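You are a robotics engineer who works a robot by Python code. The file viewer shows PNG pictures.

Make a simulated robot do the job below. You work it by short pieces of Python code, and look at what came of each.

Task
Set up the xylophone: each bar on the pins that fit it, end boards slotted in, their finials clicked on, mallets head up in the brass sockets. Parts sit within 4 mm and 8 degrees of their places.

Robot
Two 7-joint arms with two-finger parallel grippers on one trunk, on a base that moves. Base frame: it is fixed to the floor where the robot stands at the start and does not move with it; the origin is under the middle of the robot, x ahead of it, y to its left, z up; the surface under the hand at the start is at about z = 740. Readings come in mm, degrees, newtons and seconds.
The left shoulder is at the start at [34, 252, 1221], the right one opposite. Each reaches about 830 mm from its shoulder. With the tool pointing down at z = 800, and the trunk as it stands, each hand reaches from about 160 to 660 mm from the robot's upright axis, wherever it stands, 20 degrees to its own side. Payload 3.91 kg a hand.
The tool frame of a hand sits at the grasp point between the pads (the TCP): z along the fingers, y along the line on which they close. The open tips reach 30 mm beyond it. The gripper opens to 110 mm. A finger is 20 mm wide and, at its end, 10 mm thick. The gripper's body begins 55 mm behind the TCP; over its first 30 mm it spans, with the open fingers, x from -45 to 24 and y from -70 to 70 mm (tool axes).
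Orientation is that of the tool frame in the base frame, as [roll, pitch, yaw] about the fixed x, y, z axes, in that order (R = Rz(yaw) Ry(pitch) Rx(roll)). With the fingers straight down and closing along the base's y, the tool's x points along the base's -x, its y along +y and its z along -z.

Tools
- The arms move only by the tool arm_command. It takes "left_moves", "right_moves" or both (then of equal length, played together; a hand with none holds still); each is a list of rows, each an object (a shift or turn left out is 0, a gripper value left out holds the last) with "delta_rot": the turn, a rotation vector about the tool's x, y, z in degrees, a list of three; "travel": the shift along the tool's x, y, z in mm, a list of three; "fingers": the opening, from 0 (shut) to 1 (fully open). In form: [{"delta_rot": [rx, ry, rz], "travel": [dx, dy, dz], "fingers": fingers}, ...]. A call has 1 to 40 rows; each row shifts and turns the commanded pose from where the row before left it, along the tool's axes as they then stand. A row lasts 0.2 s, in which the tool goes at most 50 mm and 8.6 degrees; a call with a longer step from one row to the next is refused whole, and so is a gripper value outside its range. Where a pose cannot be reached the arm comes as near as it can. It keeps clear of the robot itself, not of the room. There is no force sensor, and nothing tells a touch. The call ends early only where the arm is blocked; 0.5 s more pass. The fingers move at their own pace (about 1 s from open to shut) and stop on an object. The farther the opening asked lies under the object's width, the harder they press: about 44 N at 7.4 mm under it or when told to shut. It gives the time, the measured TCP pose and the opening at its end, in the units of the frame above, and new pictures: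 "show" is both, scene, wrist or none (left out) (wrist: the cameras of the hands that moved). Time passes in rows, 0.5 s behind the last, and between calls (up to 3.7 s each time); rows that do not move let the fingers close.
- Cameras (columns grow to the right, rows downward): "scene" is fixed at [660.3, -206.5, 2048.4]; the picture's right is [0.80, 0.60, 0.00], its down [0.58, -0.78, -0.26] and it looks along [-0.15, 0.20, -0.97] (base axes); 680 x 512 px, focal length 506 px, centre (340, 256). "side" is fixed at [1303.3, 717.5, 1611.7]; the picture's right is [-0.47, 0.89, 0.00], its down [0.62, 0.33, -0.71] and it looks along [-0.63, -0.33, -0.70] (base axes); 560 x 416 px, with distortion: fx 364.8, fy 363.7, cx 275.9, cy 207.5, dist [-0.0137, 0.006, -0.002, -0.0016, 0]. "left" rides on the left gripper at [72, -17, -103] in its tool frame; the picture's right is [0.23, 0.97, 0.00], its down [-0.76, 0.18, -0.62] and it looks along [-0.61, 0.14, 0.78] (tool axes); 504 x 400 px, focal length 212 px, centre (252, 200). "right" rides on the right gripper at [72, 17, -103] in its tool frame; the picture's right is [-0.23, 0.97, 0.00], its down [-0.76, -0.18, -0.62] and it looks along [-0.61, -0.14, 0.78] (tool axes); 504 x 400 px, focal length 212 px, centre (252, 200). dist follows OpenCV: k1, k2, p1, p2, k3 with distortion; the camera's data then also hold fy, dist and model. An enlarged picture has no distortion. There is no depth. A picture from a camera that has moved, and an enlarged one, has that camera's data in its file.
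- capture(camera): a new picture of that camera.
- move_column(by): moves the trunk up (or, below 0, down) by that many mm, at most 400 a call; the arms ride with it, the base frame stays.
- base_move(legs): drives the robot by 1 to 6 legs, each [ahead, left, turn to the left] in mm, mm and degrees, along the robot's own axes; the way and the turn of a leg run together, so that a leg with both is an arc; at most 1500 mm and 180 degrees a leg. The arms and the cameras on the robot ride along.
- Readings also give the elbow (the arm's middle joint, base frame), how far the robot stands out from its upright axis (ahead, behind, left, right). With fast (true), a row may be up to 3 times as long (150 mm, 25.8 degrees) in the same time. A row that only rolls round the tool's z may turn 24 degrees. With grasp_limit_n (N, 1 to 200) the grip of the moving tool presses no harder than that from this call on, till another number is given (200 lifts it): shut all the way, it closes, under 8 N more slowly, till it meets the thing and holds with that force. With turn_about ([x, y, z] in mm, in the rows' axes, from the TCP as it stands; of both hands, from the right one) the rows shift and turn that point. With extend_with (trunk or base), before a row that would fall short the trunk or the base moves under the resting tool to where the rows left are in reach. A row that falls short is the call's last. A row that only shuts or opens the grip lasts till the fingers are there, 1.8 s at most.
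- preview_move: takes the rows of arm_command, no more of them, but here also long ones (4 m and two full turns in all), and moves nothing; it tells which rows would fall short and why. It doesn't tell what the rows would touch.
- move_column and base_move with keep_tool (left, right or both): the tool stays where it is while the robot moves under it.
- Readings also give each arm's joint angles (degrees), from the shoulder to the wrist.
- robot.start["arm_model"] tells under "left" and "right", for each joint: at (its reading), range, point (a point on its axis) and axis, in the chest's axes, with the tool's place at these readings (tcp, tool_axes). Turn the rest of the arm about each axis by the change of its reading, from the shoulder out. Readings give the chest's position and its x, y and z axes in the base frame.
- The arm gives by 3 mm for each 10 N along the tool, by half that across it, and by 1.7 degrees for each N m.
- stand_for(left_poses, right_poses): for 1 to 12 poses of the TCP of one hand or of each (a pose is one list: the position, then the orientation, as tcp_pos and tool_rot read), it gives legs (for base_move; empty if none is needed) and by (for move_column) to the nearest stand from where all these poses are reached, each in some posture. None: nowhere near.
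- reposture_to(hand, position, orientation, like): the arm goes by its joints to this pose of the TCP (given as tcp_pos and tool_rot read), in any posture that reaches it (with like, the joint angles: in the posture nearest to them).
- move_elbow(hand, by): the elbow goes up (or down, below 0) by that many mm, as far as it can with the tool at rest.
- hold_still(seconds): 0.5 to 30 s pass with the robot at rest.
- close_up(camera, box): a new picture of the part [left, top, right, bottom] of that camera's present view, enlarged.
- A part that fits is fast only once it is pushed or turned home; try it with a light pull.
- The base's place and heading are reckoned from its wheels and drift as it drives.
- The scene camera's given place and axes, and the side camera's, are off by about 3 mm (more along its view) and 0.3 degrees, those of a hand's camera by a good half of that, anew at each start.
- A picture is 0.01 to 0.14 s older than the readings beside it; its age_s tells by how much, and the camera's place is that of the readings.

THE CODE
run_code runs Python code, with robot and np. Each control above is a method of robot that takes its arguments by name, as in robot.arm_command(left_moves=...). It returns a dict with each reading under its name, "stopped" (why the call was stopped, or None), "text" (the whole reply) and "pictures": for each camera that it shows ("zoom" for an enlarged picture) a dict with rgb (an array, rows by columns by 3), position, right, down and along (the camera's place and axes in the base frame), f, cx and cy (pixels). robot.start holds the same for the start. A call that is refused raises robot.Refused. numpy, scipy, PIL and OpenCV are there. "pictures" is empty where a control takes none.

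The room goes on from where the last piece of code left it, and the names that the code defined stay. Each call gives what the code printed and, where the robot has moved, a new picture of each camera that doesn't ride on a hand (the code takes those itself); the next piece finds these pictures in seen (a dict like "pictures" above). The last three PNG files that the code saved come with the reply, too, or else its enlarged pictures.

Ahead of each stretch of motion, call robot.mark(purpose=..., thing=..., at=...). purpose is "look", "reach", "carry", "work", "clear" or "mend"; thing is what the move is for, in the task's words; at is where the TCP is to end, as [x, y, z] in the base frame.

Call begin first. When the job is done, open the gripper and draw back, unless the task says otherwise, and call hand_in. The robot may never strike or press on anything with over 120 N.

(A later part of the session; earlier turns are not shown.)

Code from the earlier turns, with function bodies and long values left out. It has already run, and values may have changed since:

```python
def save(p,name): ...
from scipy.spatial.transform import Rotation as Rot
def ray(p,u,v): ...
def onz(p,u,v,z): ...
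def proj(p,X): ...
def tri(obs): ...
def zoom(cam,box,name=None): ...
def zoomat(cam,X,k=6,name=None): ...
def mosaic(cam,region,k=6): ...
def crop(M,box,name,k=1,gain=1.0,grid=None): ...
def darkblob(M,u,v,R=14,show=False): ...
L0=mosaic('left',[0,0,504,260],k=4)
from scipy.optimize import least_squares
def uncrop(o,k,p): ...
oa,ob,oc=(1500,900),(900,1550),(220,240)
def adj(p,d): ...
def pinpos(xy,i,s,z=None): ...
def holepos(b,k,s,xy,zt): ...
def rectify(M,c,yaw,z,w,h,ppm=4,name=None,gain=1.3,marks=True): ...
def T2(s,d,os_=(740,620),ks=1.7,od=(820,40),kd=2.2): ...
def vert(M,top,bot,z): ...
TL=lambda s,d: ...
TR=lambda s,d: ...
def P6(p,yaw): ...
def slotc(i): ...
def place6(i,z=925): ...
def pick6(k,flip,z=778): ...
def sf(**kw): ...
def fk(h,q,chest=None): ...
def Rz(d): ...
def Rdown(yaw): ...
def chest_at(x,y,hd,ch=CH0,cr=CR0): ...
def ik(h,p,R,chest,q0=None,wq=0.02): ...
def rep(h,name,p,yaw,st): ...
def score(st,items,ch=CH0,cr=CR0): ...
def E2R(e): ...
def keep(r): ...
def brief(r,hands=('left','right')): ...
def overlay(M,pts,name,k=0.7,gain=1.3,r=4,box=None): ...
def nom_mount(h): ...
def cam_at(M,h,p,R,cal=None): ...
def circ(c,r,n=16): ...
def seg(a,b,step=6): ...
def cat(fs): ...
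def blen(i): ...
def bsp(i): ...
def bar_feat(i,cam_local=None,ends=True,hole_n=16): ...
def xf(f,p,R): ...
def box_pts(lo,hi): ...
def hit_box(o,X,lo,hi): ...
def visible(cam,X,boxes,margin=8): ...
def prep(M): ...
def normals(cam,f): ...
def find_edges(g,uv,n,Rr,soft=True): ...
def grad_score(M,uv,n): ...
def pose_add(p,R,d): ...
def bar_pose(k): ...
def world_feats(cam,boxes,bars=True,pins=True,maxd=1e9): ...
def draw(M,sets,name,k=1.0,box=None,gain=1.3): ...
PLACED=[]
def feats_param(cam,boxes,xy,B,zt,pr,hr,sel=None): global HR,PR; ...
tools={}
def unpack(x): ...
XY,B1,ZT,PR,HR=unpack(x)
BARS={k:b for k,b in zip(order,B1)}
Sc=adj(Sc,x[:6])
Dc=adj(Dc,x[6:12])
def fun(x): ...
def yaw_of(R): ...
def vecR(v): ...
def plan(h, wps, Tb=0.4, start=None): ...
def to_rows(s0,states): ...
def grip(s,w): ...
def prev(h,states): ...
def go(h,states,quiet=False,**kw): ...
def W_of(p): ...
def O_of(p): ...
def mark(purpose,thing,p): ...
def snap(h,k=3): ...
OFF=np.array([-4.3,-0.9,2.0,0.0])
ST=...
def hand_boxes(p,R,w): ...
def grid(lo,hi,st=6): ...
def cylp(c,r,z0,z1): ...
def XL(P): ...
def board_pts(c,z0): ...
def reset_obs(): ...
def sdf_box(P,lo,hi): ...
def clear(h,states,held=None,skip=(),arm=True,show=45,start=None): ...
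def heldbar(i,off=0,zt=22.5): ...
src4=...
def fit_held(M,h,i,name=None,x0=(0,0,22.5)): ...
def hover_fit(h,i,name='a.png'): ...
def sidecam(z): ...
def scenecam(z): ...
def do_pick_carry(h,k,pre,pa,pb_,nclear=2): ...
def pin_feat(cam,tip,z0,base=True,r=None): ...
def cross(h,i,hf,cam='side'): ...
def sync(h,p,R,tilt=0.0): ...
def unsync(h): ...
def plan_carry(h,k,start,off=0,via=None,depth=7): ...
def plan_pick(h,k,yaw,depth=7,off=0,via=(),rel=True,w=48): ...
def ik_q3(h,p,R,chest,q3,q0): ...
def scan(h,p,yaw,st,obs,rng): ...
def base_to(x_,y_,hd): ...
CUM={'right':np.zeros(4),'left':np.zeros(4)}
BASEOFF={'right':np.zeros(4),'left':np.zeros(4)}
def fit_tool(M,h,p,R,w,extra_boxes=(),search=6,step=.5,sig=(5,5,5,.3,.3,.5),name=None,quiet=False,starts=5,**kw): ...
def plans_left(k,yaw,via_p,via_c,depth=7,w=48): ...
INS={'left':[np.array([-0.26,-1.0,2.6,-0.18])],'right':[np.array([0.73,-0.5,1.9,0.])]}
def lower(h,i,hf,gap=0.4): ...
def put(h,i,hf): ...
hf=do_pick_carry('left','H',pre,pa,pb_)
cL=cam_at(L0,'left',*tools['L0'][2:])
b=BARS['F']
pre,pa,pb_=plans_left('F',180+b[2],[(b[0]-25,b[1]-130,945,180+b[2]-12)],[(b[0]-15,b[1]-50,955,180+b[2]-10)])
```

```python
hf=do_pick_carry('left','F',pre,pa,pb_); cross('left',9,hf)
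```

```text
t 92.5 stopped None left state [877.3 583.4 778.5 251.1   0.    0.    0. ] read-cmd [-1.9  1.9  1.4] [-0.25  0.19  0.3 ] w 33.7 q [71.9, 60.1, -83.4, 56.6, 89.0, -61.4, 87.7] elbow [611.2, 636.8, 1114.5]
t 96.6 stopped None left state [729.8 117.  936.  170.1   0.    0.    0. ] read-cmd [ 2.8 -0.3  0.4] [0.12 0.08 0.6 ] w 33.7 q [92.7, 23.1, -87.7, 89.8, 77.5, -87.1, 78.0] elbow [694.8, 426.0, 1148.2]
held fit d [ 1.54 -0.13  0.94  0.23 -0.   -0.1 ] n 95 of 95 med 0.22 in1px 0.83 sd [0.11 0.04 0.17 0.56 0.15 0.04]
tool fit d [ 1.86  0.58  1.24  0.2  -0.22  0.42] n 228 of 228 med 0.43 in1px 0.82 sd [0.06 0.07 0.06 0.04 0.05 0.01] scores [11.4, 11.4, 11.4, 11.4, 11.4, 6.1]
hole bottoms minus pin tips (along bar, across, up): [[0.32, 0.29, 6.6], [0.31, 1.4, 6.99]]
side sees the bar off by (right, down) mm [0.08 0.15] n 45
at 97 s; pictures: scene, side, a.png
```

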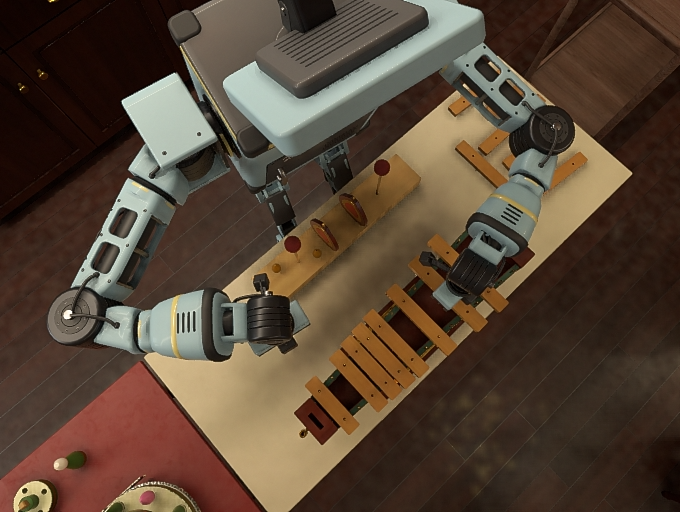

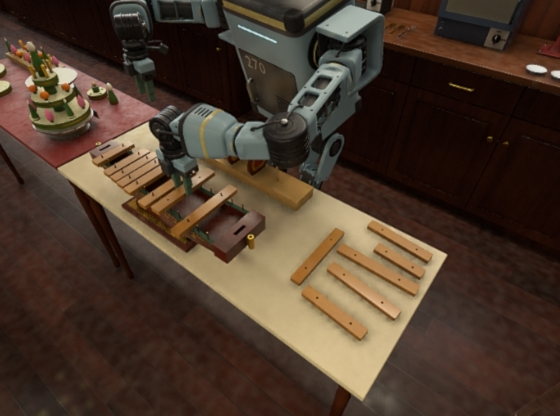

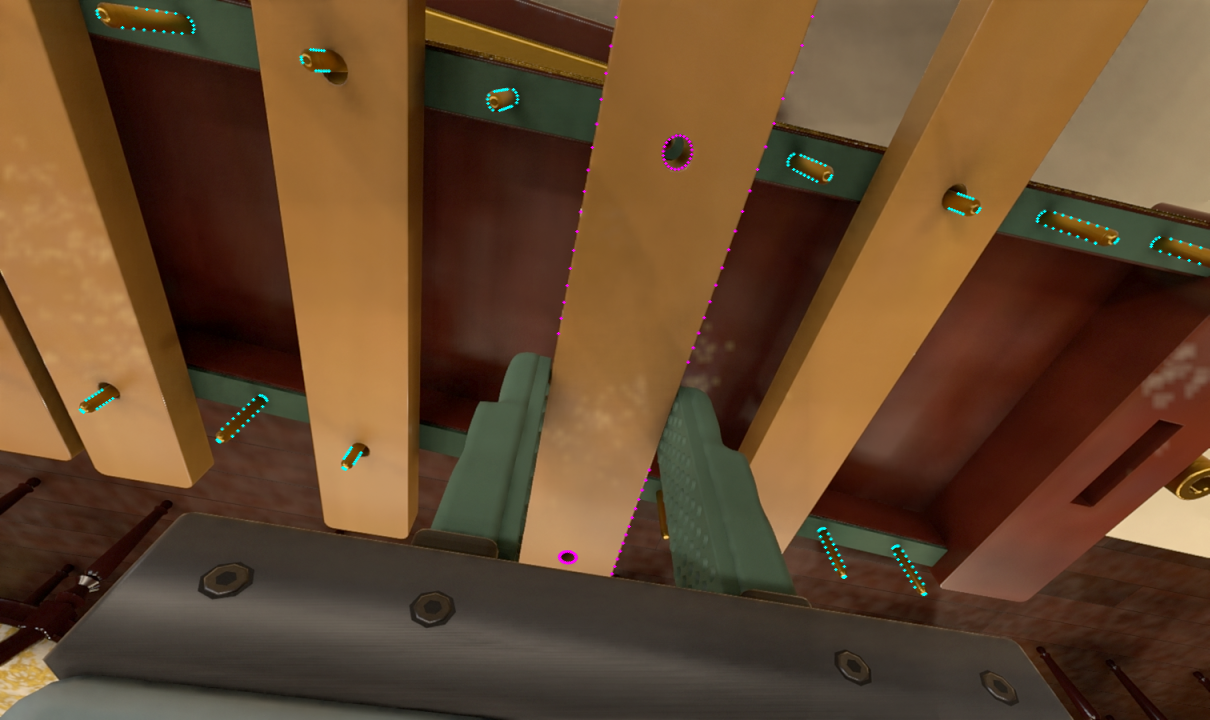

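```python
def check(h,i,hf):
    M=snap(h); pb,Rb,uvb=fit_held(M,h,i,x0=hf['pb']); s=ST[h]
    dp=pb-hf['pb']; dr=np.degrees(Rot.from_matrix(Rb@hf['Rb'].T).as_rotvec())
    p1,R1_,info=fit_tool(M,h,s[:3],vecR(s),34,extra_boxes=[(pb,Rb,[-blen(i)/2-3,-18.5,-15],[blen(i)/2+3,18.5,1])],search=2,bars=False,maxd=330,starts=2,quiet=True)
    P=p1+R1_@pb;R=R1_@Rb; E=np.array([P+R@[sg*bsp(i)/2,0,-14]-pinpos(XY,i,k) for k,sg in enumerate((1,-1))])@Rz(XY[2])
    dev=np.r_[p1-s[:3],np.degrees(Rot.from_matrix(R1_@vecR(s).T).as_rotvec())[2]]
    print('slip',dp.round(2),dr.round(2),'tool dev',dev.round(2),'holes-tips',E.round(2).tolist(),'q %.2f'%info['q'])
    draw(M,[(uvb,(255,0,255)),(proj(cam_at(M,h,p1,R1_),info['all']),(0,255,255))],'a.png',0.7)
    return dp,dr,dev,E
def put(h,i,hf):
    st=lower(h,i,hf); mark('carry','bar',st[-1]); z0=ST[h][2]-hf['E'][:,2].max()-5.5
    a=st[0]; mid=a.copy(); mid[2]=z0; half=(a+mid)/2
    go(h,np.vstack([a,half,mid]),quiet=True)
    dp,dr,dev,E=check(h,i,hf); INS[h].append(CUM[h]+dev)
    if E[:,2].max()>-2.6 or abs(dr[1])>1.2: print('NOT ENGAGED'); return False
    e=Rz(XY[2])@np.r_[E[:,:2].mean(0),0]*0.5
    go(h,plan(h,[(mid[0]-e[0],mid[1]-e[1],st[-1][2]-min(max(dev[2],0),1)*.5,None,None,50)],Tb=.2))
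    dp,dr,dev,E=check(h,i,hf)
    z=zoomat('side',np.r_[slotc(i)[:2],880],5); crop(z,[0,0,560,416],'b.png',1.6,1.3)
    ok=abs(dp[2])<1.5 and abs(dr[1])<1.2
    if ok: PLACED.append(i)
    return ok
ok=put('left',9,hf)
if ok:
    BASEOFF['left']=np.array([0.3,-0.3,1.4,-0.1]); unsync('left'); b=BARS['C']
    pre,pa,pb_=plans_left('C',180+b[2],[(b[0]+45,b[1]-150,945,180+b[2]-14)],[(b[0]+30,b[1]-60,955,180+b[2]-12)])
```

```text
hover dev [ 1.96 -0.42  2.24  0.22] correct [ 0.14 -0.78] yaw -0.37 down 32.8 left to slide 0.4
held fit d [-0.02 -0.    0.01  0.22  0.03 -0.11] n 95 of 96 med 0.24 in1px 0.85 sd [0.09 0.04 0.17 0.53 0.14 0.04]
slip [-0.02 -0.    0.01] [-0.02  0.03 -0.  ] tool dev [-1.21  1.12 -1.19 -0.18] holes-tips [[-0.78, 0.98, -7.06], [-0.78, 0.93, -6.73]] q 0.79
t 98.6 stopped None left state [732.1 116.3 904.4 170.1   0.    0.    0. ] read-cmd [-0.9 -0.3  0.1] [0.12 0.08 0.06] w 33.7 q [89.8, 22.2, -88.9, 87.3, 75.0, -84.5, 76.6] elbow [687.4, 419.5, 1131.5]
held fit d [-0.27  0.03  0.21  0.03  0.12 -0.14] n 92 of 96 med 0.25 in1px 0.86 sd [0.06 0.05 0.15 0.3  0.14 0.05]
slip [-0.27  0.03  0.21] [-0.2   0.12 -0.04] tool dev [-1.05 -0.23  1.98 -0.13] holes-tips [[0.2, -0.72, -24.29], [0.2, -0.6, -24.25]] q 0.75
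clear(23 rows): set9/tip 4@0; barB/tip 17@20; set9/fin 19@0; barB/fin 21@21; pins/tip 22@6; set7/fin 30@0; set7/tip 30@0; set11/fin 30@0; set11/tip 31@1; barD/fin 34@21
clear(19 rows): pins/hel 6@19; barG/hel 16@1.5; barB/tip 24@1; barB/fin 25@0; body/hel 26@19; barB/hel 27@1; body/tip 30@19
every row is in reach
every row is in reach
at 99 s; pictures: scene, side, a.png, b.png
```

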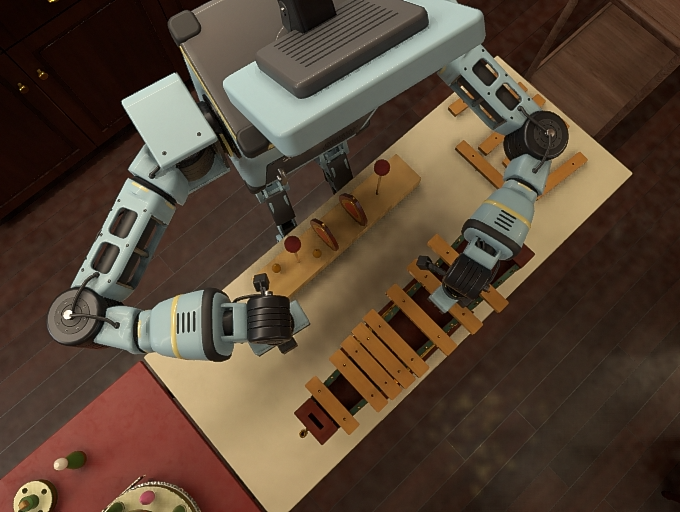

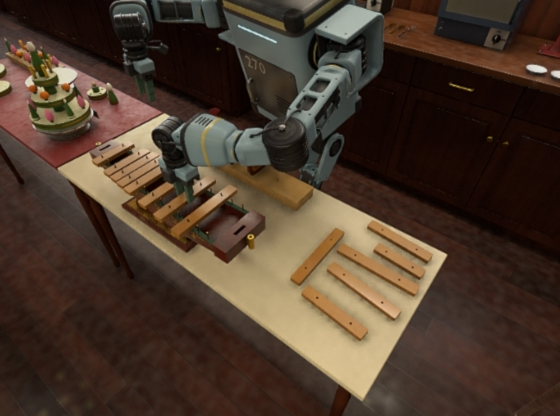

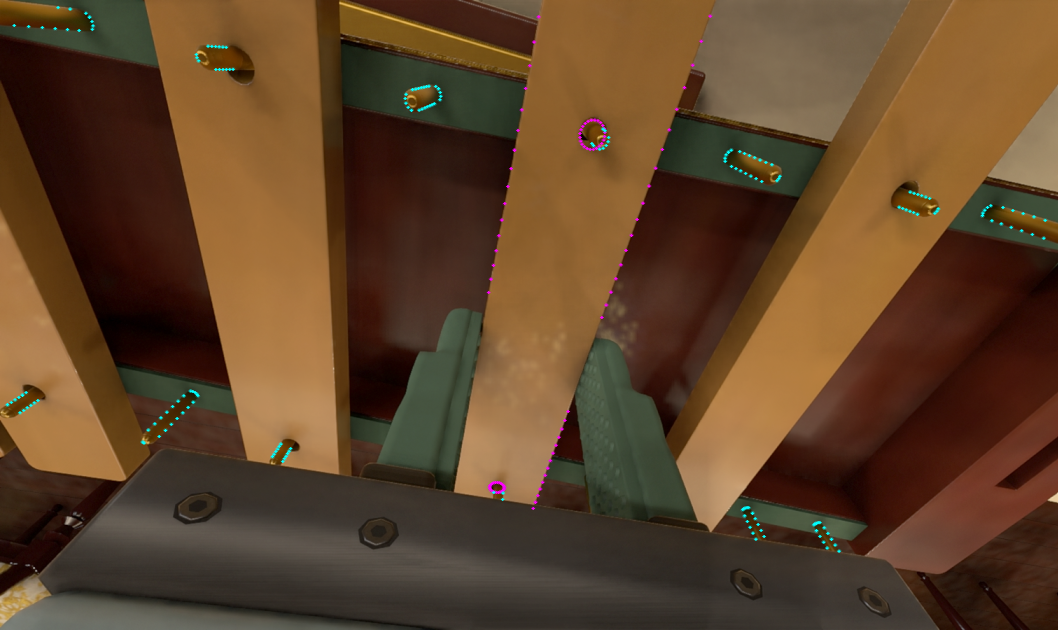

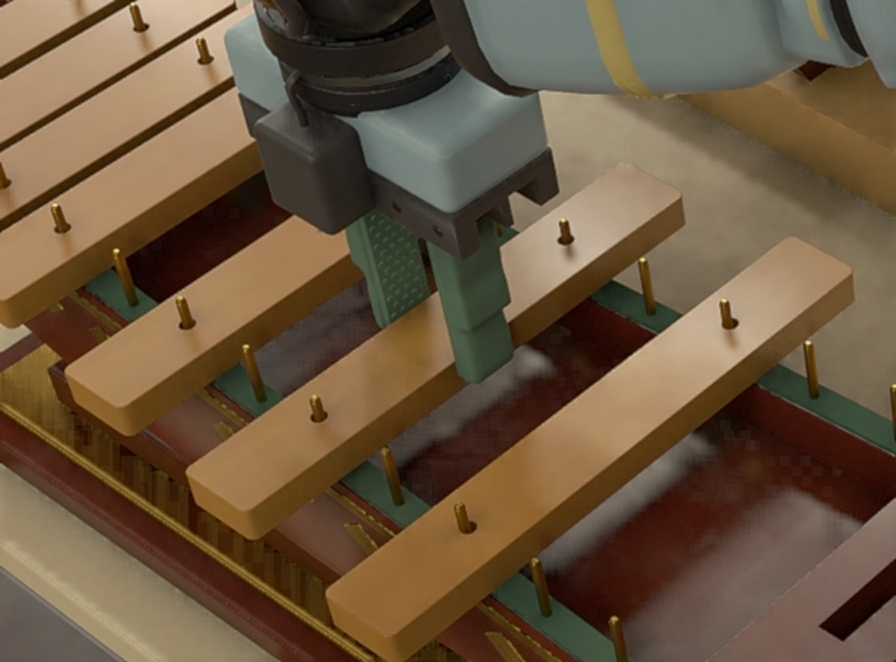

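```python
hf=do_pick_carry('left','C',pre,pa,pb_); cross('left',13,hf)
```

```text
t 104.7 stopped None left state [616.5 684.1 778.5 259.4   0.    0.    0. ] read-cmd [-2.  -2.  -1.5] [-0.23 -0.16  0.45] w 33.7 q [68.6, 98.2, -109.4, 105.4, 75.8, -33.8, 114.0] elbow [462.3, 758.9, 1223.5]
t 109.0 stopped None left state [757.3 274.7 936.  170.1   0.    0.    0. ] read-cmd [-0.4 -0.1 -0.3] [-0.26 -0.36  0.3 ] w 33.6 q [86.8, 48.5, -81.9, 105.6, 75.7, -86.9, 67.5] elbow [662.3, 572.0, 1144.7]
held fit d [-0.54 -0.12 -1.72  0.07  0.31  0.2 ] n 70 of 75 med 0.32 in1px 0.76 sd [0.1  0.12 0.47 0.33 0.46 0.12]
tool fit d [-0.5  -0.13 -0.7   0.01 -0.18  0.19] n 101 of 101 med 0.39 in1px 0.79 sd [0.17 0.1  0.28 0.08 0.16 0.03] scores [11.1, 11.0, 11.0, 11.0, 11.0, 10.8]
hole bottoms minus pin tips (along bar, across, up): [[0.1, -0.31, 7.67], [0.1, -0.34, 7.36]]
side sees the bar off by (right, down) mm [ 0.34 -0.21] n 28
at 109 s; pictures: scene, side, a.png
```

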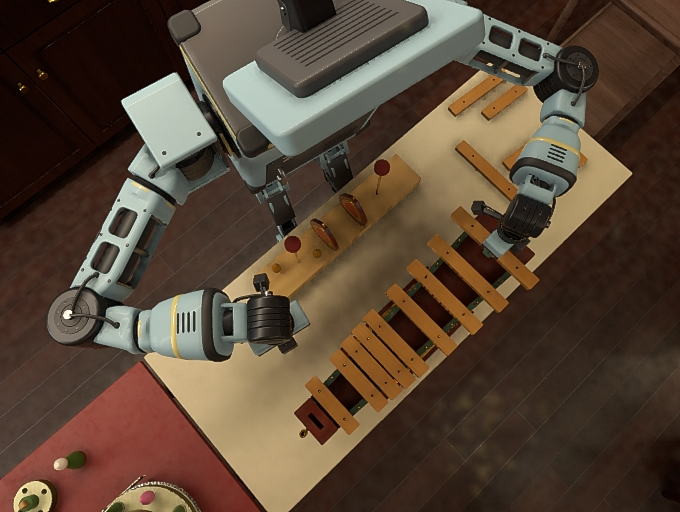

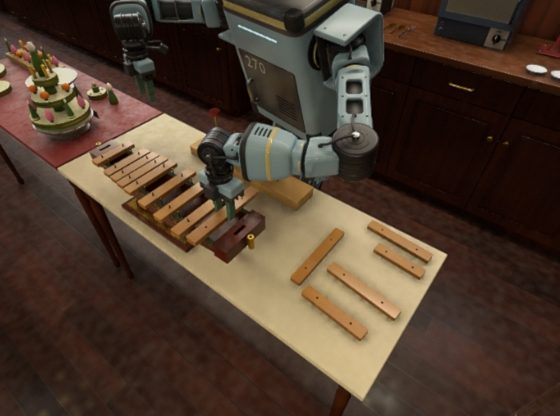

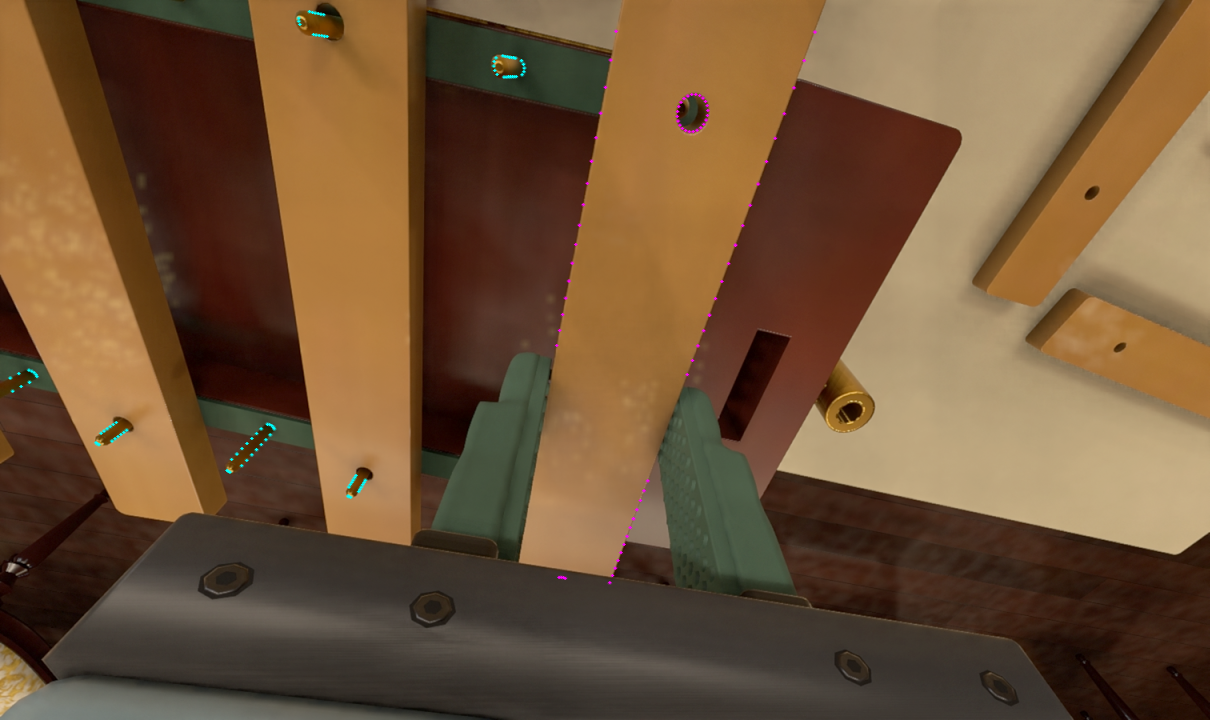

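```python
exec(src4.replace('[21,70,-55]','[23.3,70,-55]'))
hf=hover_fit('left',13)
ok=put('left',13,hf)
if ok:
    BASEOFF['left']=np.array([0.2,-0.3,0.8,-0.1]); unsync('left'); b=BARS['G']
    pre,pa,pb_=plans_left('G',180+b[2],[(b[0]+35,b[1]-60,945,180+b[2])],[(b[0]+25,b[1]-30,955,180+b[2])])
```

```text
held fit d [-0.54 -0.12 -1.69  0.08  0.35  0.2 ] n 69 of 69 med 0.25 in1px 0.78 sd [0.1  0.12 0.47 0.33 0.47 0.12]
tool fit d [-0.52 -0.15 -0.69  0.01 -0.19  0.19] n 100 of 101 med 0.33 in1px 0.81 sd [0.19 0.1  0.29 0.08 0.17 0.03] scores [11.1, 11.0, 11.0, 11.0, 11.0, 10.8]
hole bottoms minus pin tips (along bar, across, up): [[0.09, -0.33, 7.7], [0.08, -0.36, 7.3]]
hover dev [-0.22 -0.45  0.71  0.09] correct [-0.4   0.15] yaw 0.11 down 28.5 left to slide 5.5
held fit d [-0.07 -0.   -0.04  0.1   0.41  0.21] n 69 of 69 med 0.24 in1px 0.84 sd [0.08 0.12 0.46 0.36 0.47 0.12]
slip [-0.07 -0.   -0.04] [0.02 0.07 0.01] tool dev [ 0.55  0.58  0.76 -0.09] holes-tips [[0.39, 0.43, -5.08], [0.39, 0.42, -4.71]] q 0.86
t 111.2 stopped None left state [756.2 274.5 906.4 170.4   0.    0.    0. ] read-cmd [1.2 0.5 0.2] [ 0.1  -0.02  0.21] w 33.6 q [84.2, 47.5, -82.9, 103.4, 73.6, -84.8, 66.7] elbow [660.1, 570.6, 1135.0]
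held fit d [ 0.27 -0.   -0.32 -0.02  0.13  0.18] n 69 of 69 med 0.14 in1px 0.84 sd [0.06 0.12 0.44 0.3  0.46 0.12]
slip [ 0.27 -0.   -0.32] [-0.1  -0.22 -0.02] tool dev [ 0.46 -0.04  0.69 -0.04] holes-tips [[-0.34, -0.38, -20.31], [-0.34, -0.19, -20.39]] q 0.79
clear(16 rows): body/tip 1@0; set13/tip 5@0; barD/tip 15@13; barD/fin 20@14; set13/fin 22@0; body/fin 26@0; set11/tip 31@0; set11/fin 32@0
clear(15 rows): pins/hel 6@15; set11/hel 20@15; set13/hel 20@15; barE/hel 21@1; barD/tip 22@1; barD/fin 23@0; set11/tip 26@15; set13/tip 26@15; barD/hel 30@1; body/hel 33@15
every row is in reach
every row is in reach
at 111 s; pictures: scene, side, a.png, b.png
```

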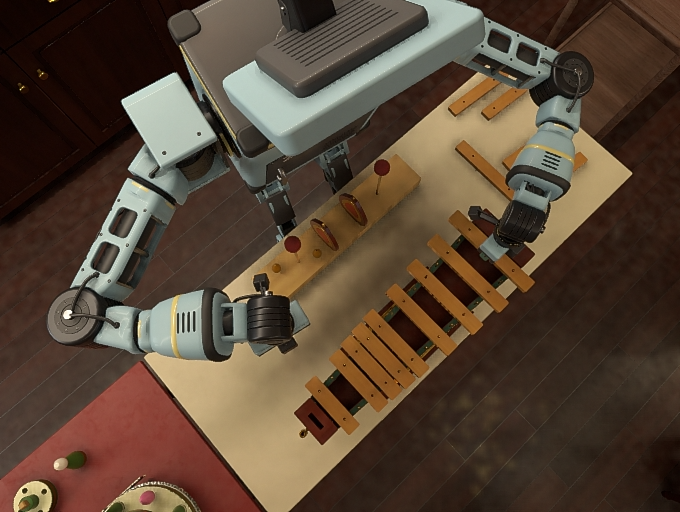

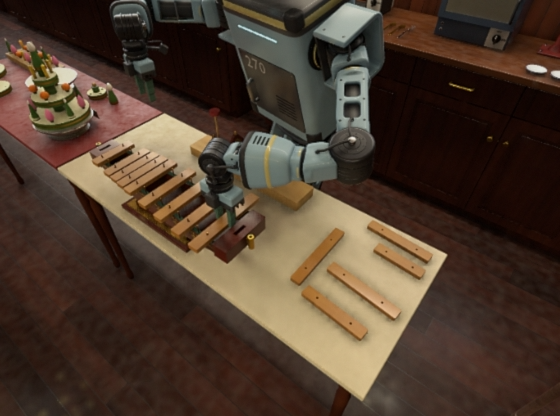

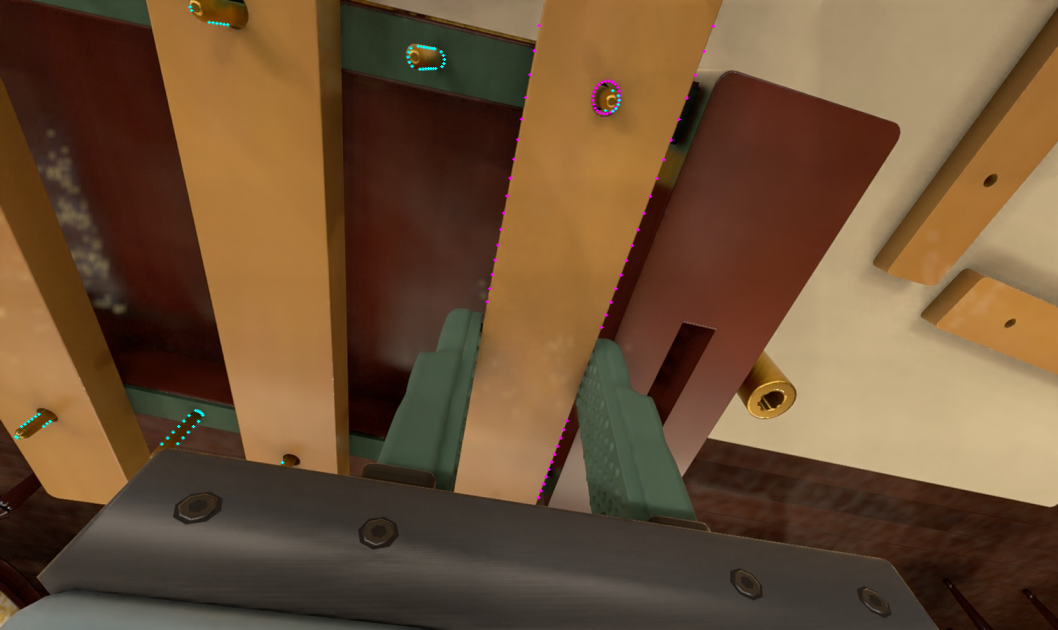

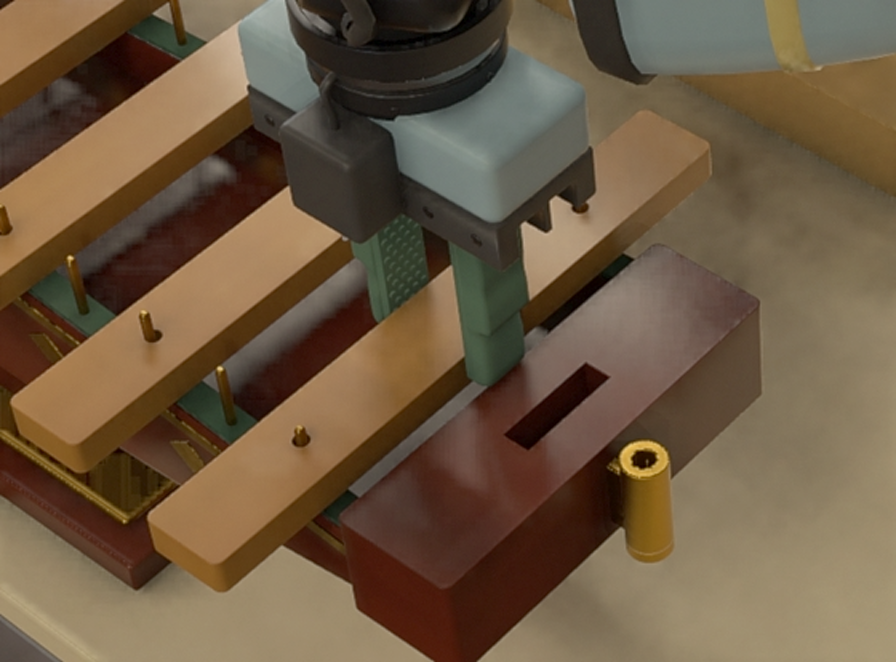

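```python
def rect(x0,x1,y0,y1,z,m=1.5,st=4): return cat([seg([x0+m,y0,z],[x1-m,y0,z],st),seg([x0+m,y1,z],[x1-m,y1,z],st),seg([x0,y0+m,z],[x0,y1-m,z],st),seg([x1,y0+m,z],[x1,y1-m,z],st)])
def rectn(x0,x1,y0,y1,z,m,nx,ny):
    tx=np.linspace(x0+m,x1-m,nx);ty=np.linspace(y0+m,y1-m,ny)
    P=np.vstack([np.c_[tx,tx*0+y0],np.c_[tx,tx*0+y1],np.c_[ty*0+x0,ty],np.c_[ty*0+x1,ty]]); T=np.r_[[[1,0,0]]*(2*nx),[[0,1,0]]*(2*ny)].astype(float)
    return np.c_[P,np.full(len(P),z)],T
def end_feat(v,parts='bsk'):
    hw,y0,y1,z,sx,sy,sl,sw,kx,ky,kz,ro,ri=v; fs=[]
    if 'b' in parts: fs.append(rectn(-hw,hw,y0,y1,z,5,22,8))
    if 's' in parts: fs.append(rectn(sx-sl/2,sx+sl/2,sy-sw/2,sy+sw/2,z,1.5,14,5))
    if 'k' in parts: fs+= [circ([kx,ky,kz],ro,20),circ([kx,ky,kz],ri,14)]
    return xf(cat(fs),np.r_[XY[:2],0],Rz(XY[2]))
def loc(X): return Rz(-XY[2])@(np.asarray(X)-np.r_[XY[:2],0])
for n,o,pp in (('L',oa,[(695,172),(805,68),(1223,455),(1112,568)]),('R',ob,[(167,750),(32,882),(270,1152),(405,1018)])): print(n,[loc(onz(Sc,*uncrop(o,1.4,p),876)).round(1) for p in pp])
END={}
for n,v0 in (('L',[82,288,332.5,876,0,310.5,42.3,11.2,0,349.8,876,9,4.6]),('R',[53,-332.5,-288,876,0,-310.2,42.3,11.2,0,-349.9,876,9,4.6])):
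    v=np.array(v0,float)
    for Rr in(5,3,2.5):
        ms=[]
        for c in(Sc,Dc):
            uv,nn=normals(c,end_feat(v)); e,ok=find_edges(prep(c),uv,nn,Rr); ms.append((c,e,nn,ok))
        fun=lambda v:np.concatenate([((proj(c,end_feat(v)[0])-e)*nn).sum(1)[ok] for c,e,nn,ok in ms])
        v=least_squares(fun,v,loss='soft_l1',f_scale=.4).x
    END[n]=v; print(n,v,np.median(np.abs(fun(v))))
uv=proj(Sc,end_feat(END['L'])[0]); draw(Sc,[(uv,(0,255,255))],'a.png',2.5,[*(uv.min(0)-20),*(uv.max(0)+20)])
uv=proj(Dc,end_feat(END['L'])[0]); draw(Dc,[(uv,(0,255,255))],'b.png',2.5,[*(uv.min(0)-20),*(uv.max(0)+20)])
c=cam_at(hf['M'],'left',hf['p'],hf['R']); draw(hf['M'],[(proj(c,end_feat(END['L'])[0]),(0,255,255))],'c.png',1.6,[850,80,1300,760])
```

```text
L [array([-81. , 286.8, 876. ]), array([-80.8, 334.1, 876. ]), array([ 81.1, 334.3, 876. ]), array([ 81.4, 285.9, 876. ])]
R [array([ -46. , -285.7,  876. ]), array([ -45.6, -334.2,  876. ]), array([  46.7, -334.1,  876. ]), array([  46.7, -285.9,  876. ])]
L [ 81.65 285.08 334.9  875.88  -0.1  310.12  41.53  11.27  -0.17 349.16 876.04   8.08   4.1 ] 0.13569474864690798
R [  52.63 -334.91 -285.22  875.99    0.05 -310.12   41.8    11.43   -0.   -349.07  875.98    8.31    4.1 ] 0.19805832707465976
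at 111 s; pictures: a.png, b.png, c.png
```

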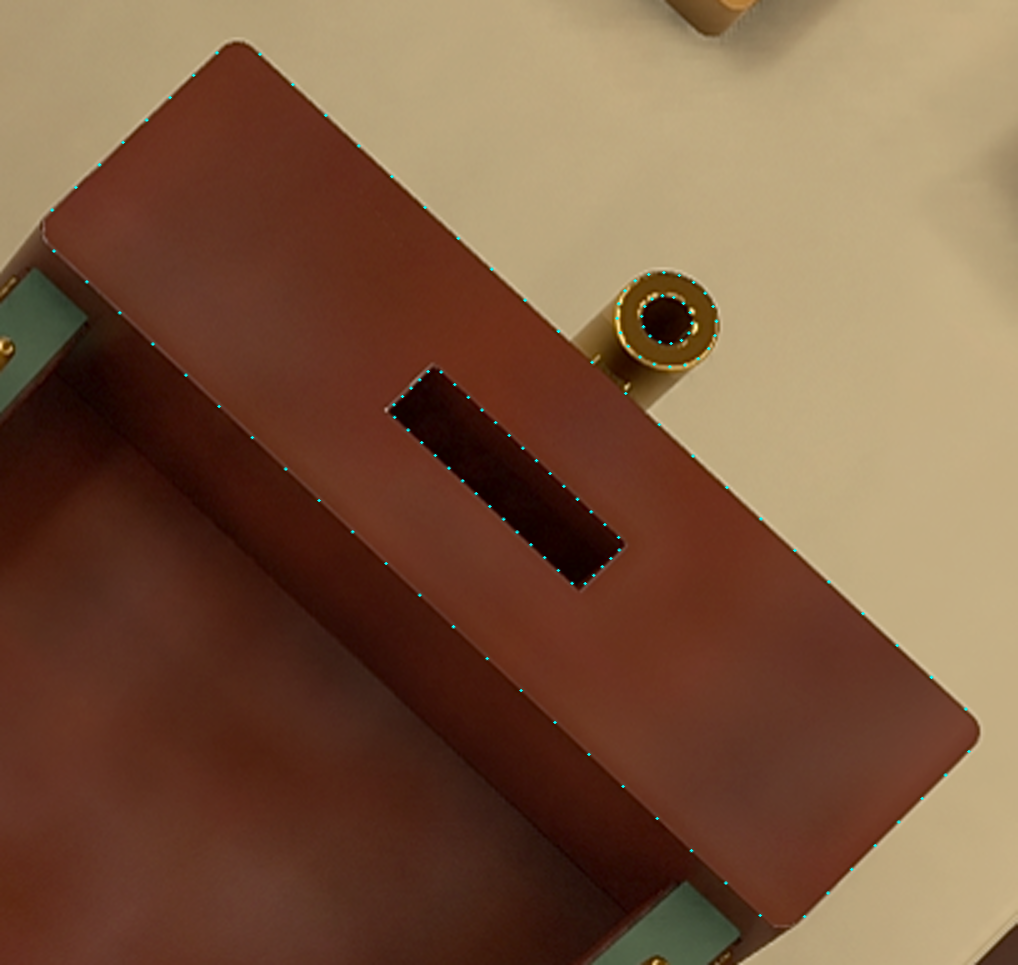

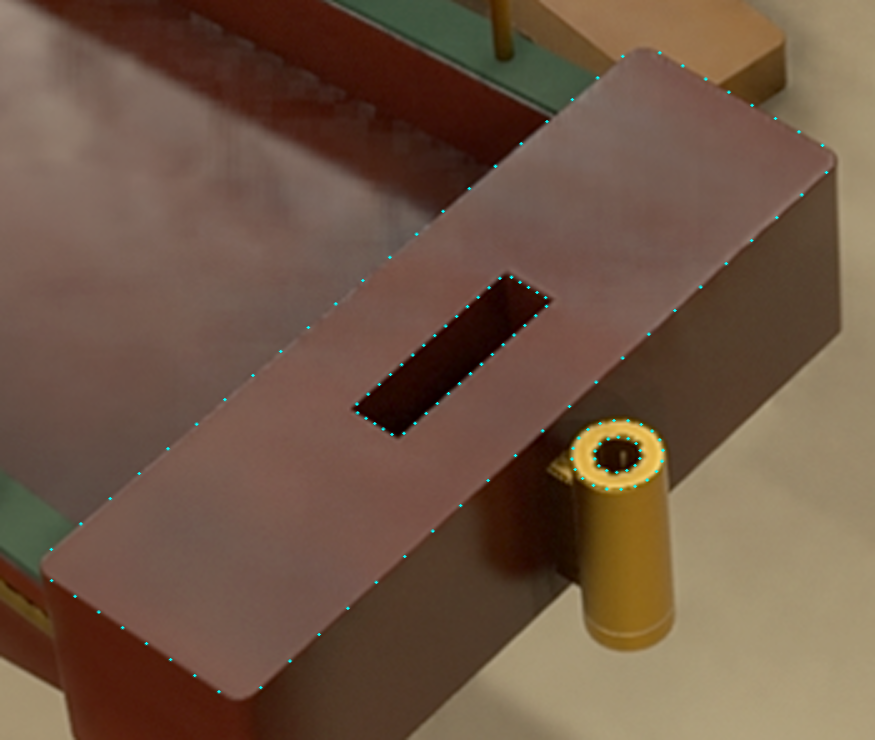

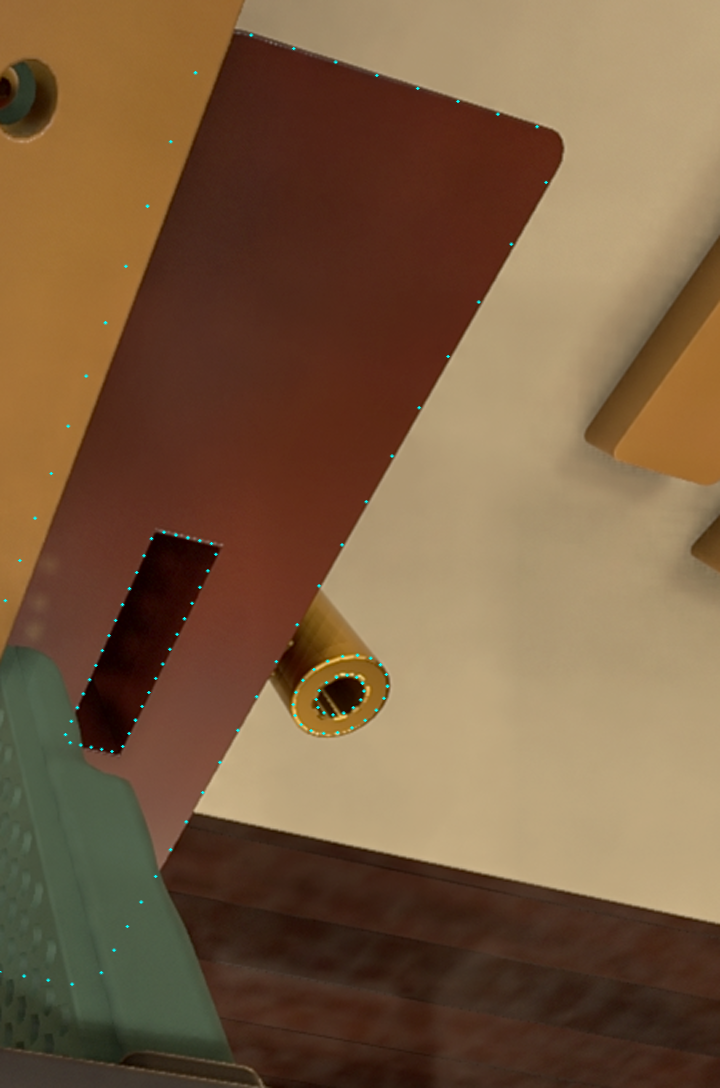

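```python
v=END['R'].copy(); v[0]=47
for Rr in(5,3,2.5):
    ms=[]
    for c in(Sc,Dc):
        uv,nn=normals(c,end_feat(v)); e,ok=find_edges(prep(c),uv,nn,Rr); ms.append((c,e,nn,ok))
    fun=lambda v:np.concatenate([((proj(c,end_feat(v)[0])-e)*nn).sum(1)[ok] for c,e,nn,ok in ms])
    v=least_squares(fun,v,loss='soft_l1',f_scale=.4).x
END['R']=v; print(v)
EXTRA=[end_feat(END[n],'bs') for n in 'LR']
hf=do_pick_carry('left','G',pre,pa,pb_); cross('left',12,hf)
```

```text
[  46.95 -334.91 -285.22  876.01    0.05 -310.12   41.8    11.43    0.   -349.07  875.98    8.31    4.1 ]
t 115.8 stopped None left state [648.2 517.3 778.5 169.3   0.    0.    0. ] read-cmd [-1.2 -1.5 -1.8] [-0.29  0.05  0.32] w 33.8 q [61.5, 81.5, -92.7, 115.7, 59.0, -52.0, 55.3] elbow [529.3, 723.4, 1165.4]
t 119.1 stopped None left state [750.5 235.3 936.  170.1   0.    0.    0. ] read-cmd [ 2.5 -1.7  0.2] [-0.26  0.25  0.  ] w 33.5 q [87.0, 42.0, -81.3, 102.3, 75.4, -88.8, 70.0] elbow [673.6, 537.9, 1138.6]
held fit d [-1.11 -0.21 -2.01  0.11  0.38  0.09] n 68 of 69 med 0.23 in1px 0.75 sd [0.08 0.12 0.47 0.38 0.47 0.12]
tool fit d [ 1.64 -0.7   0.72 -0.14 -0.03 -0.19] n 193 of 194 med 0.26 in1px 0.83 sd [0.08 0.09 0.06 0.04 0.07 0.02] scores [11.4, 11.4, 11.4, 11.4, 11.4, 11.4]
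hole bottoms minus pin tips (along bar, across, up): [[2.79, -0.39, 9.61], [2.78, -1.07, 8.85]]
side sees the bar off by (right, down) mm [ 0.16 -0.63] n 23
at 119 s; pictures: scene, side, a.png
```

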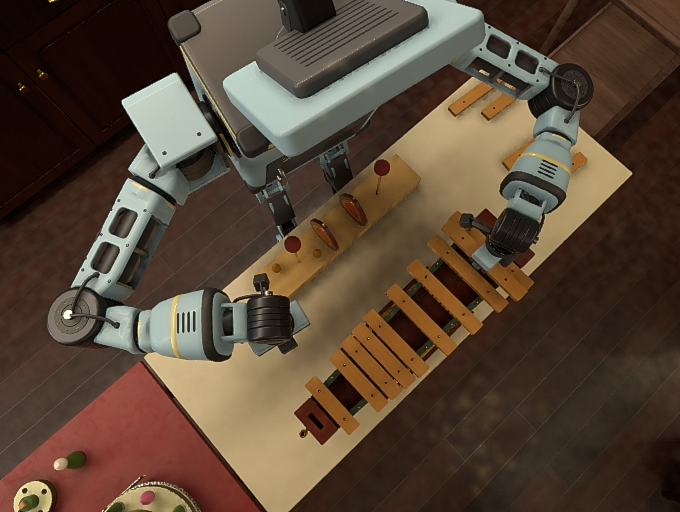

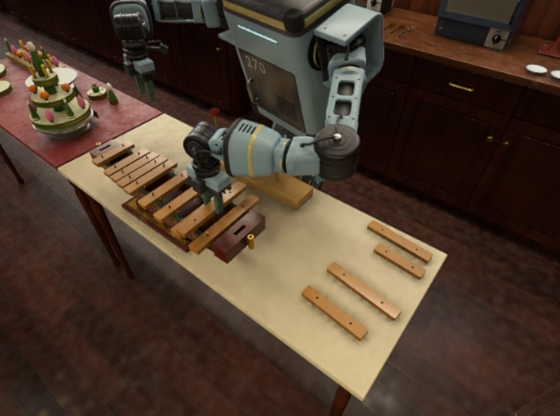

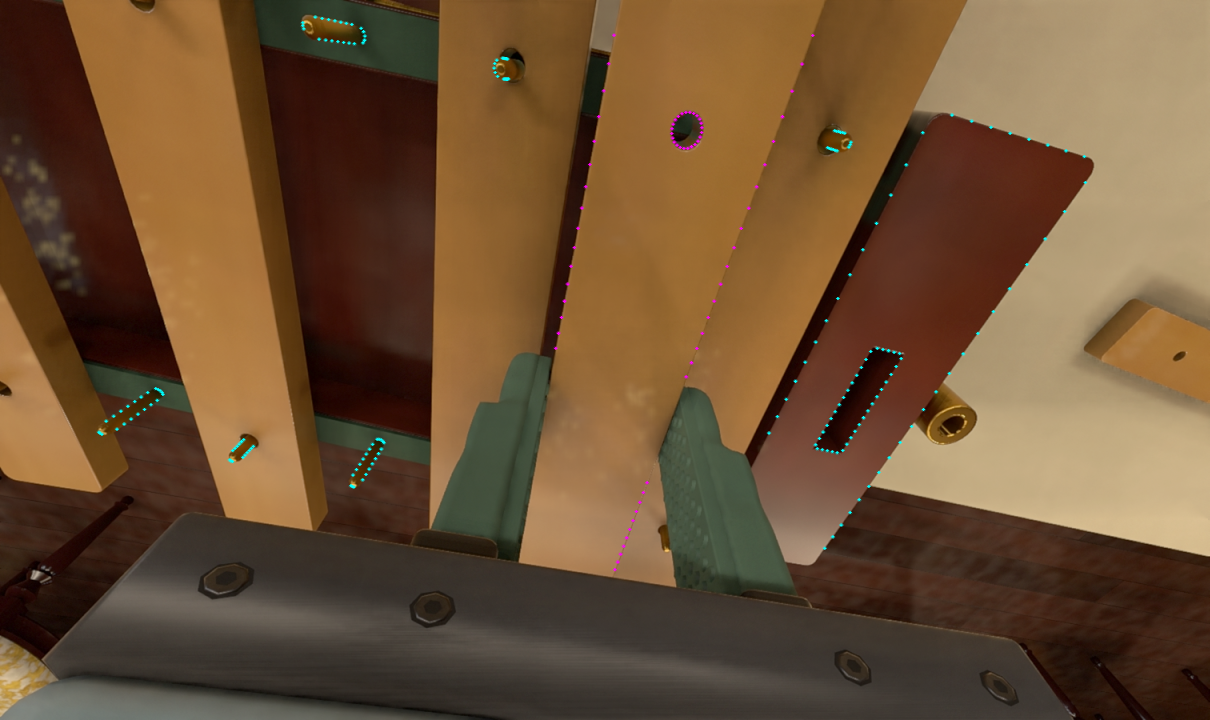

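```python
ok=put('left',12,hf)
if ok:
    BASEOFF['left']=np.array([0.0,-0.6,-0.2,-0.1]); unsync('left'); b=BARS['D']
    pre,pa,pb_=plans_left('D',180+b[2],[(b[0]+10,b[1]-120,945,180+b[2]-14)],[(b[0]+8,b[1]-60,955,180+b[2]-12)])
```

```text
hover dev [ 1.84 -1.    1.52 -0.29] correct [-2.06  0.6 ] yaw 0.16 down 25.2 left to slide 10.3
held fit d [-0.05  0.05 -0.68  0.04  0.23  0.01] n 69 of 69 med 0.20 in1px 0.75 sd [0.09 0.11 0.44 0.31 0.44 0.12]
slip [-0.05  0.05 -0.68] [-0.08 -0.15 -0.09] tool dev [-1.73  0.53 -0.48  0.36] holes-tips [[-0.99, -0.55, -5.6], [-0.99, 0.22, -5.76]] q 0.85
t 120.8 stopped None left state [750.5 235.1 911.5 170.1   0.    0.    0. ] read-cmd [-2.5  0.1  0.6] [-0.12 -0.08  0.53] w 33.5 q [85.5, 41.9, -83.5, 101.8, 73.6, -85.8, 70.8] elbow [669.7, 537.4, 1129.0]
held fit d [-0.12  0.05 -0.9   0.04  0.12  0.01] n 69 of 69 med 0.21 in1px 0.83 sd [0.07 0.11 0.44 0.31 0.43 0.11]
slip [-0.12  0.05 -0.9 ] [-0.07 -0.26 -0.08] tool dev [-2.16  0.67  0.12  0.34] holes-tips [[-0.87, -0.4, -14.92], [-0.87, 0.32, -14.9]] q 0.86
clear(21 rows): set11/tip -1@0; set13/tip -1@0; set12/tip 5@0; set11/fin 24@0; set13/fin 24@0; set12/fin 25@0
clear(19 rows): pins/hel 6@19; set9/hel 20@19; set11/hel 20@19; set9/tip 26@19; set11/tip 26@19; body/hel 33@19
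every row is in reach
every row is in reach
at 121 s; pictures: scene, side, a.png, b.png
```

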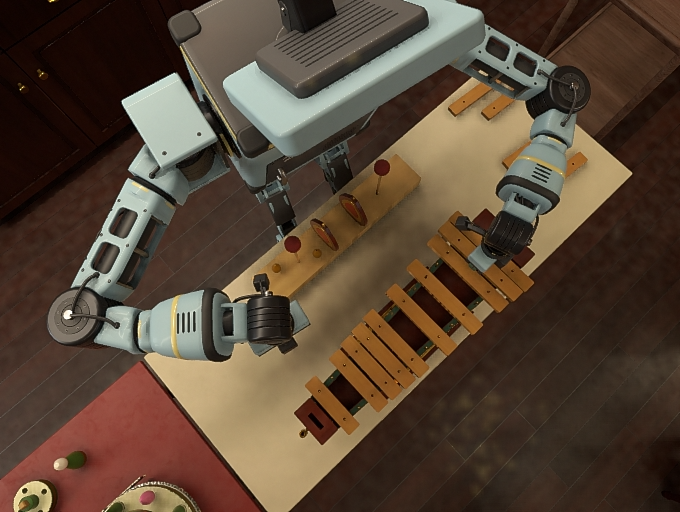

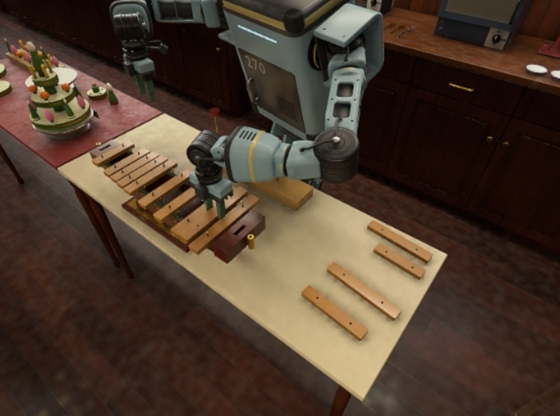

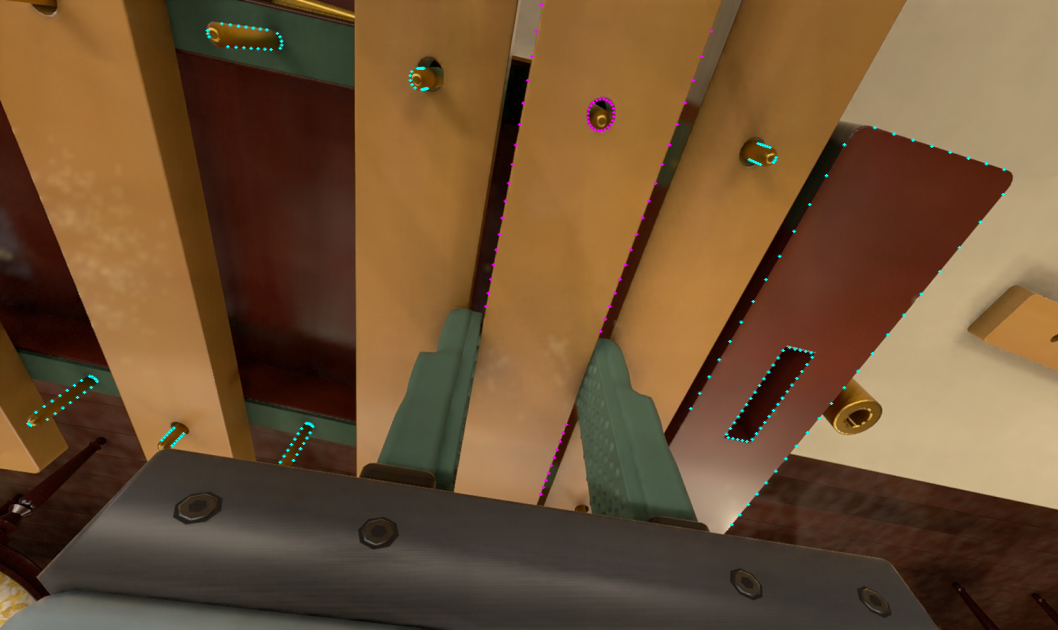

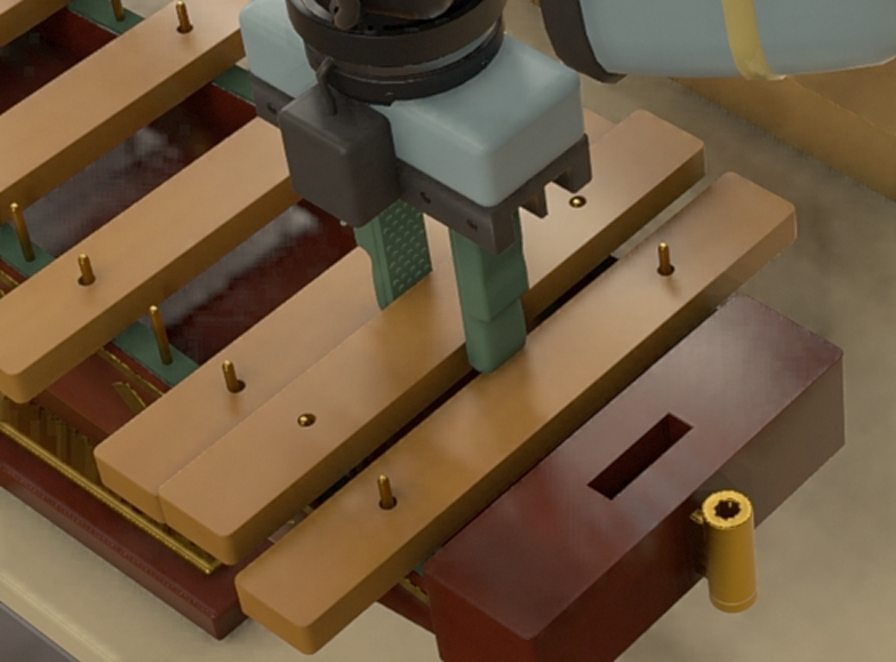

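```python
def lower(h,i,hf,gap=0.4):
    E=hf['E']; s=ST[h]; sync(h,hf['p'],hf['R'])
    dl=np.array([.7,.55,0,.6])*(np.mean(INS[h][-6:],0)-CUM[h]); dl=np.clip(dl,-1.3,1.3); dl[3]=np.clip(dl[3],-.25,.25)
    e=Rz(XY[2])@np.r_[E[:,:2].mean(0),0]; e[:2]+=dl[:2]; dy=-np.degrees((E[1,1]-E[0,1])/bsp(i))-dl[3]
    zb=XY[3]+E[:,2].min(); dz=zb-(XY[7]+gap)
    lim=-1e9
    if (i-1 in PLACED) or (i+1 in PLACED): lim=XY[7]+14+1.2
    elif i in(0,13): lim=875.6+1.2
    dz=min(dz,s[2]-30-lim)
    print('hover dev',CUM[h].round(2),'correct',(-e[:2]).round(2),'yaw %.2f'%dy,'down %.1f'%dz,'left to slide %.1f'%(zb-dz-XY[7]))
    a=s.copy(); a[:2]-=e[:2]; a[3]+=dy; a[2]-=max(0,min(2.5,E[:,2].min()-3))
    return np.vstack([a,plan(h,[(None,None,s[2]-dz,None,None,45)],Tb=.2,start=a)])
hf=do_pick_carry('left','D',pre,pa,pb_); cross('left',10,hf)
```

```text
t 126.5 stopped None left state [704.  670.3 778.5 253.    0.    0.    0. ] read-cmd [-2.1 -0.4  2.3] [0.12 0.07 0.29] w 33.7 q [61.2, 89.0, -91.9, 93.1, 85.6, -43.1, 99.9] elbow [507.5, 738.1, 1193.6]
t 130.7 stopped None left state [736.7 156.4 936.  170.1   0.    0.    0. ] read-cmd [ 0.9 -0.2  2.3] [0.21 0.06 0.4 ] w 33.7 q [88.3, 29.3, -82.0, 95.0, 74.5, -90.5, 75.5] elbow [686.0, 464.7, 1132.8]
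held fit d [-0.49 -0.31  1.18  0.3   0.11  0.28] n 75 of 75 med 0.43 in1px 0.77 sd [0.09 0.06 0.22 0.74 0.19 0.07]
tool fit d [ 1.25  0.36  1.62  0.04 -0.1   0.22] n 252 of 252 med 0.31 in1px 0.88 sd [0.05 0.08 0.06 0.03 0.05 0.02] scores [11.5, 11.5, 11.5, 11.5, 11.5, 11.5]
hole bottoms minus pin tips (along bar, across, up): [[1.69, 0.28, 6.96], [1.69, 0.16, 6.92]]
side sees the bar off by (right, down) mm [ 0.14 -0.03] n 38
at 131 s; pictures: scene, side, a.png
```

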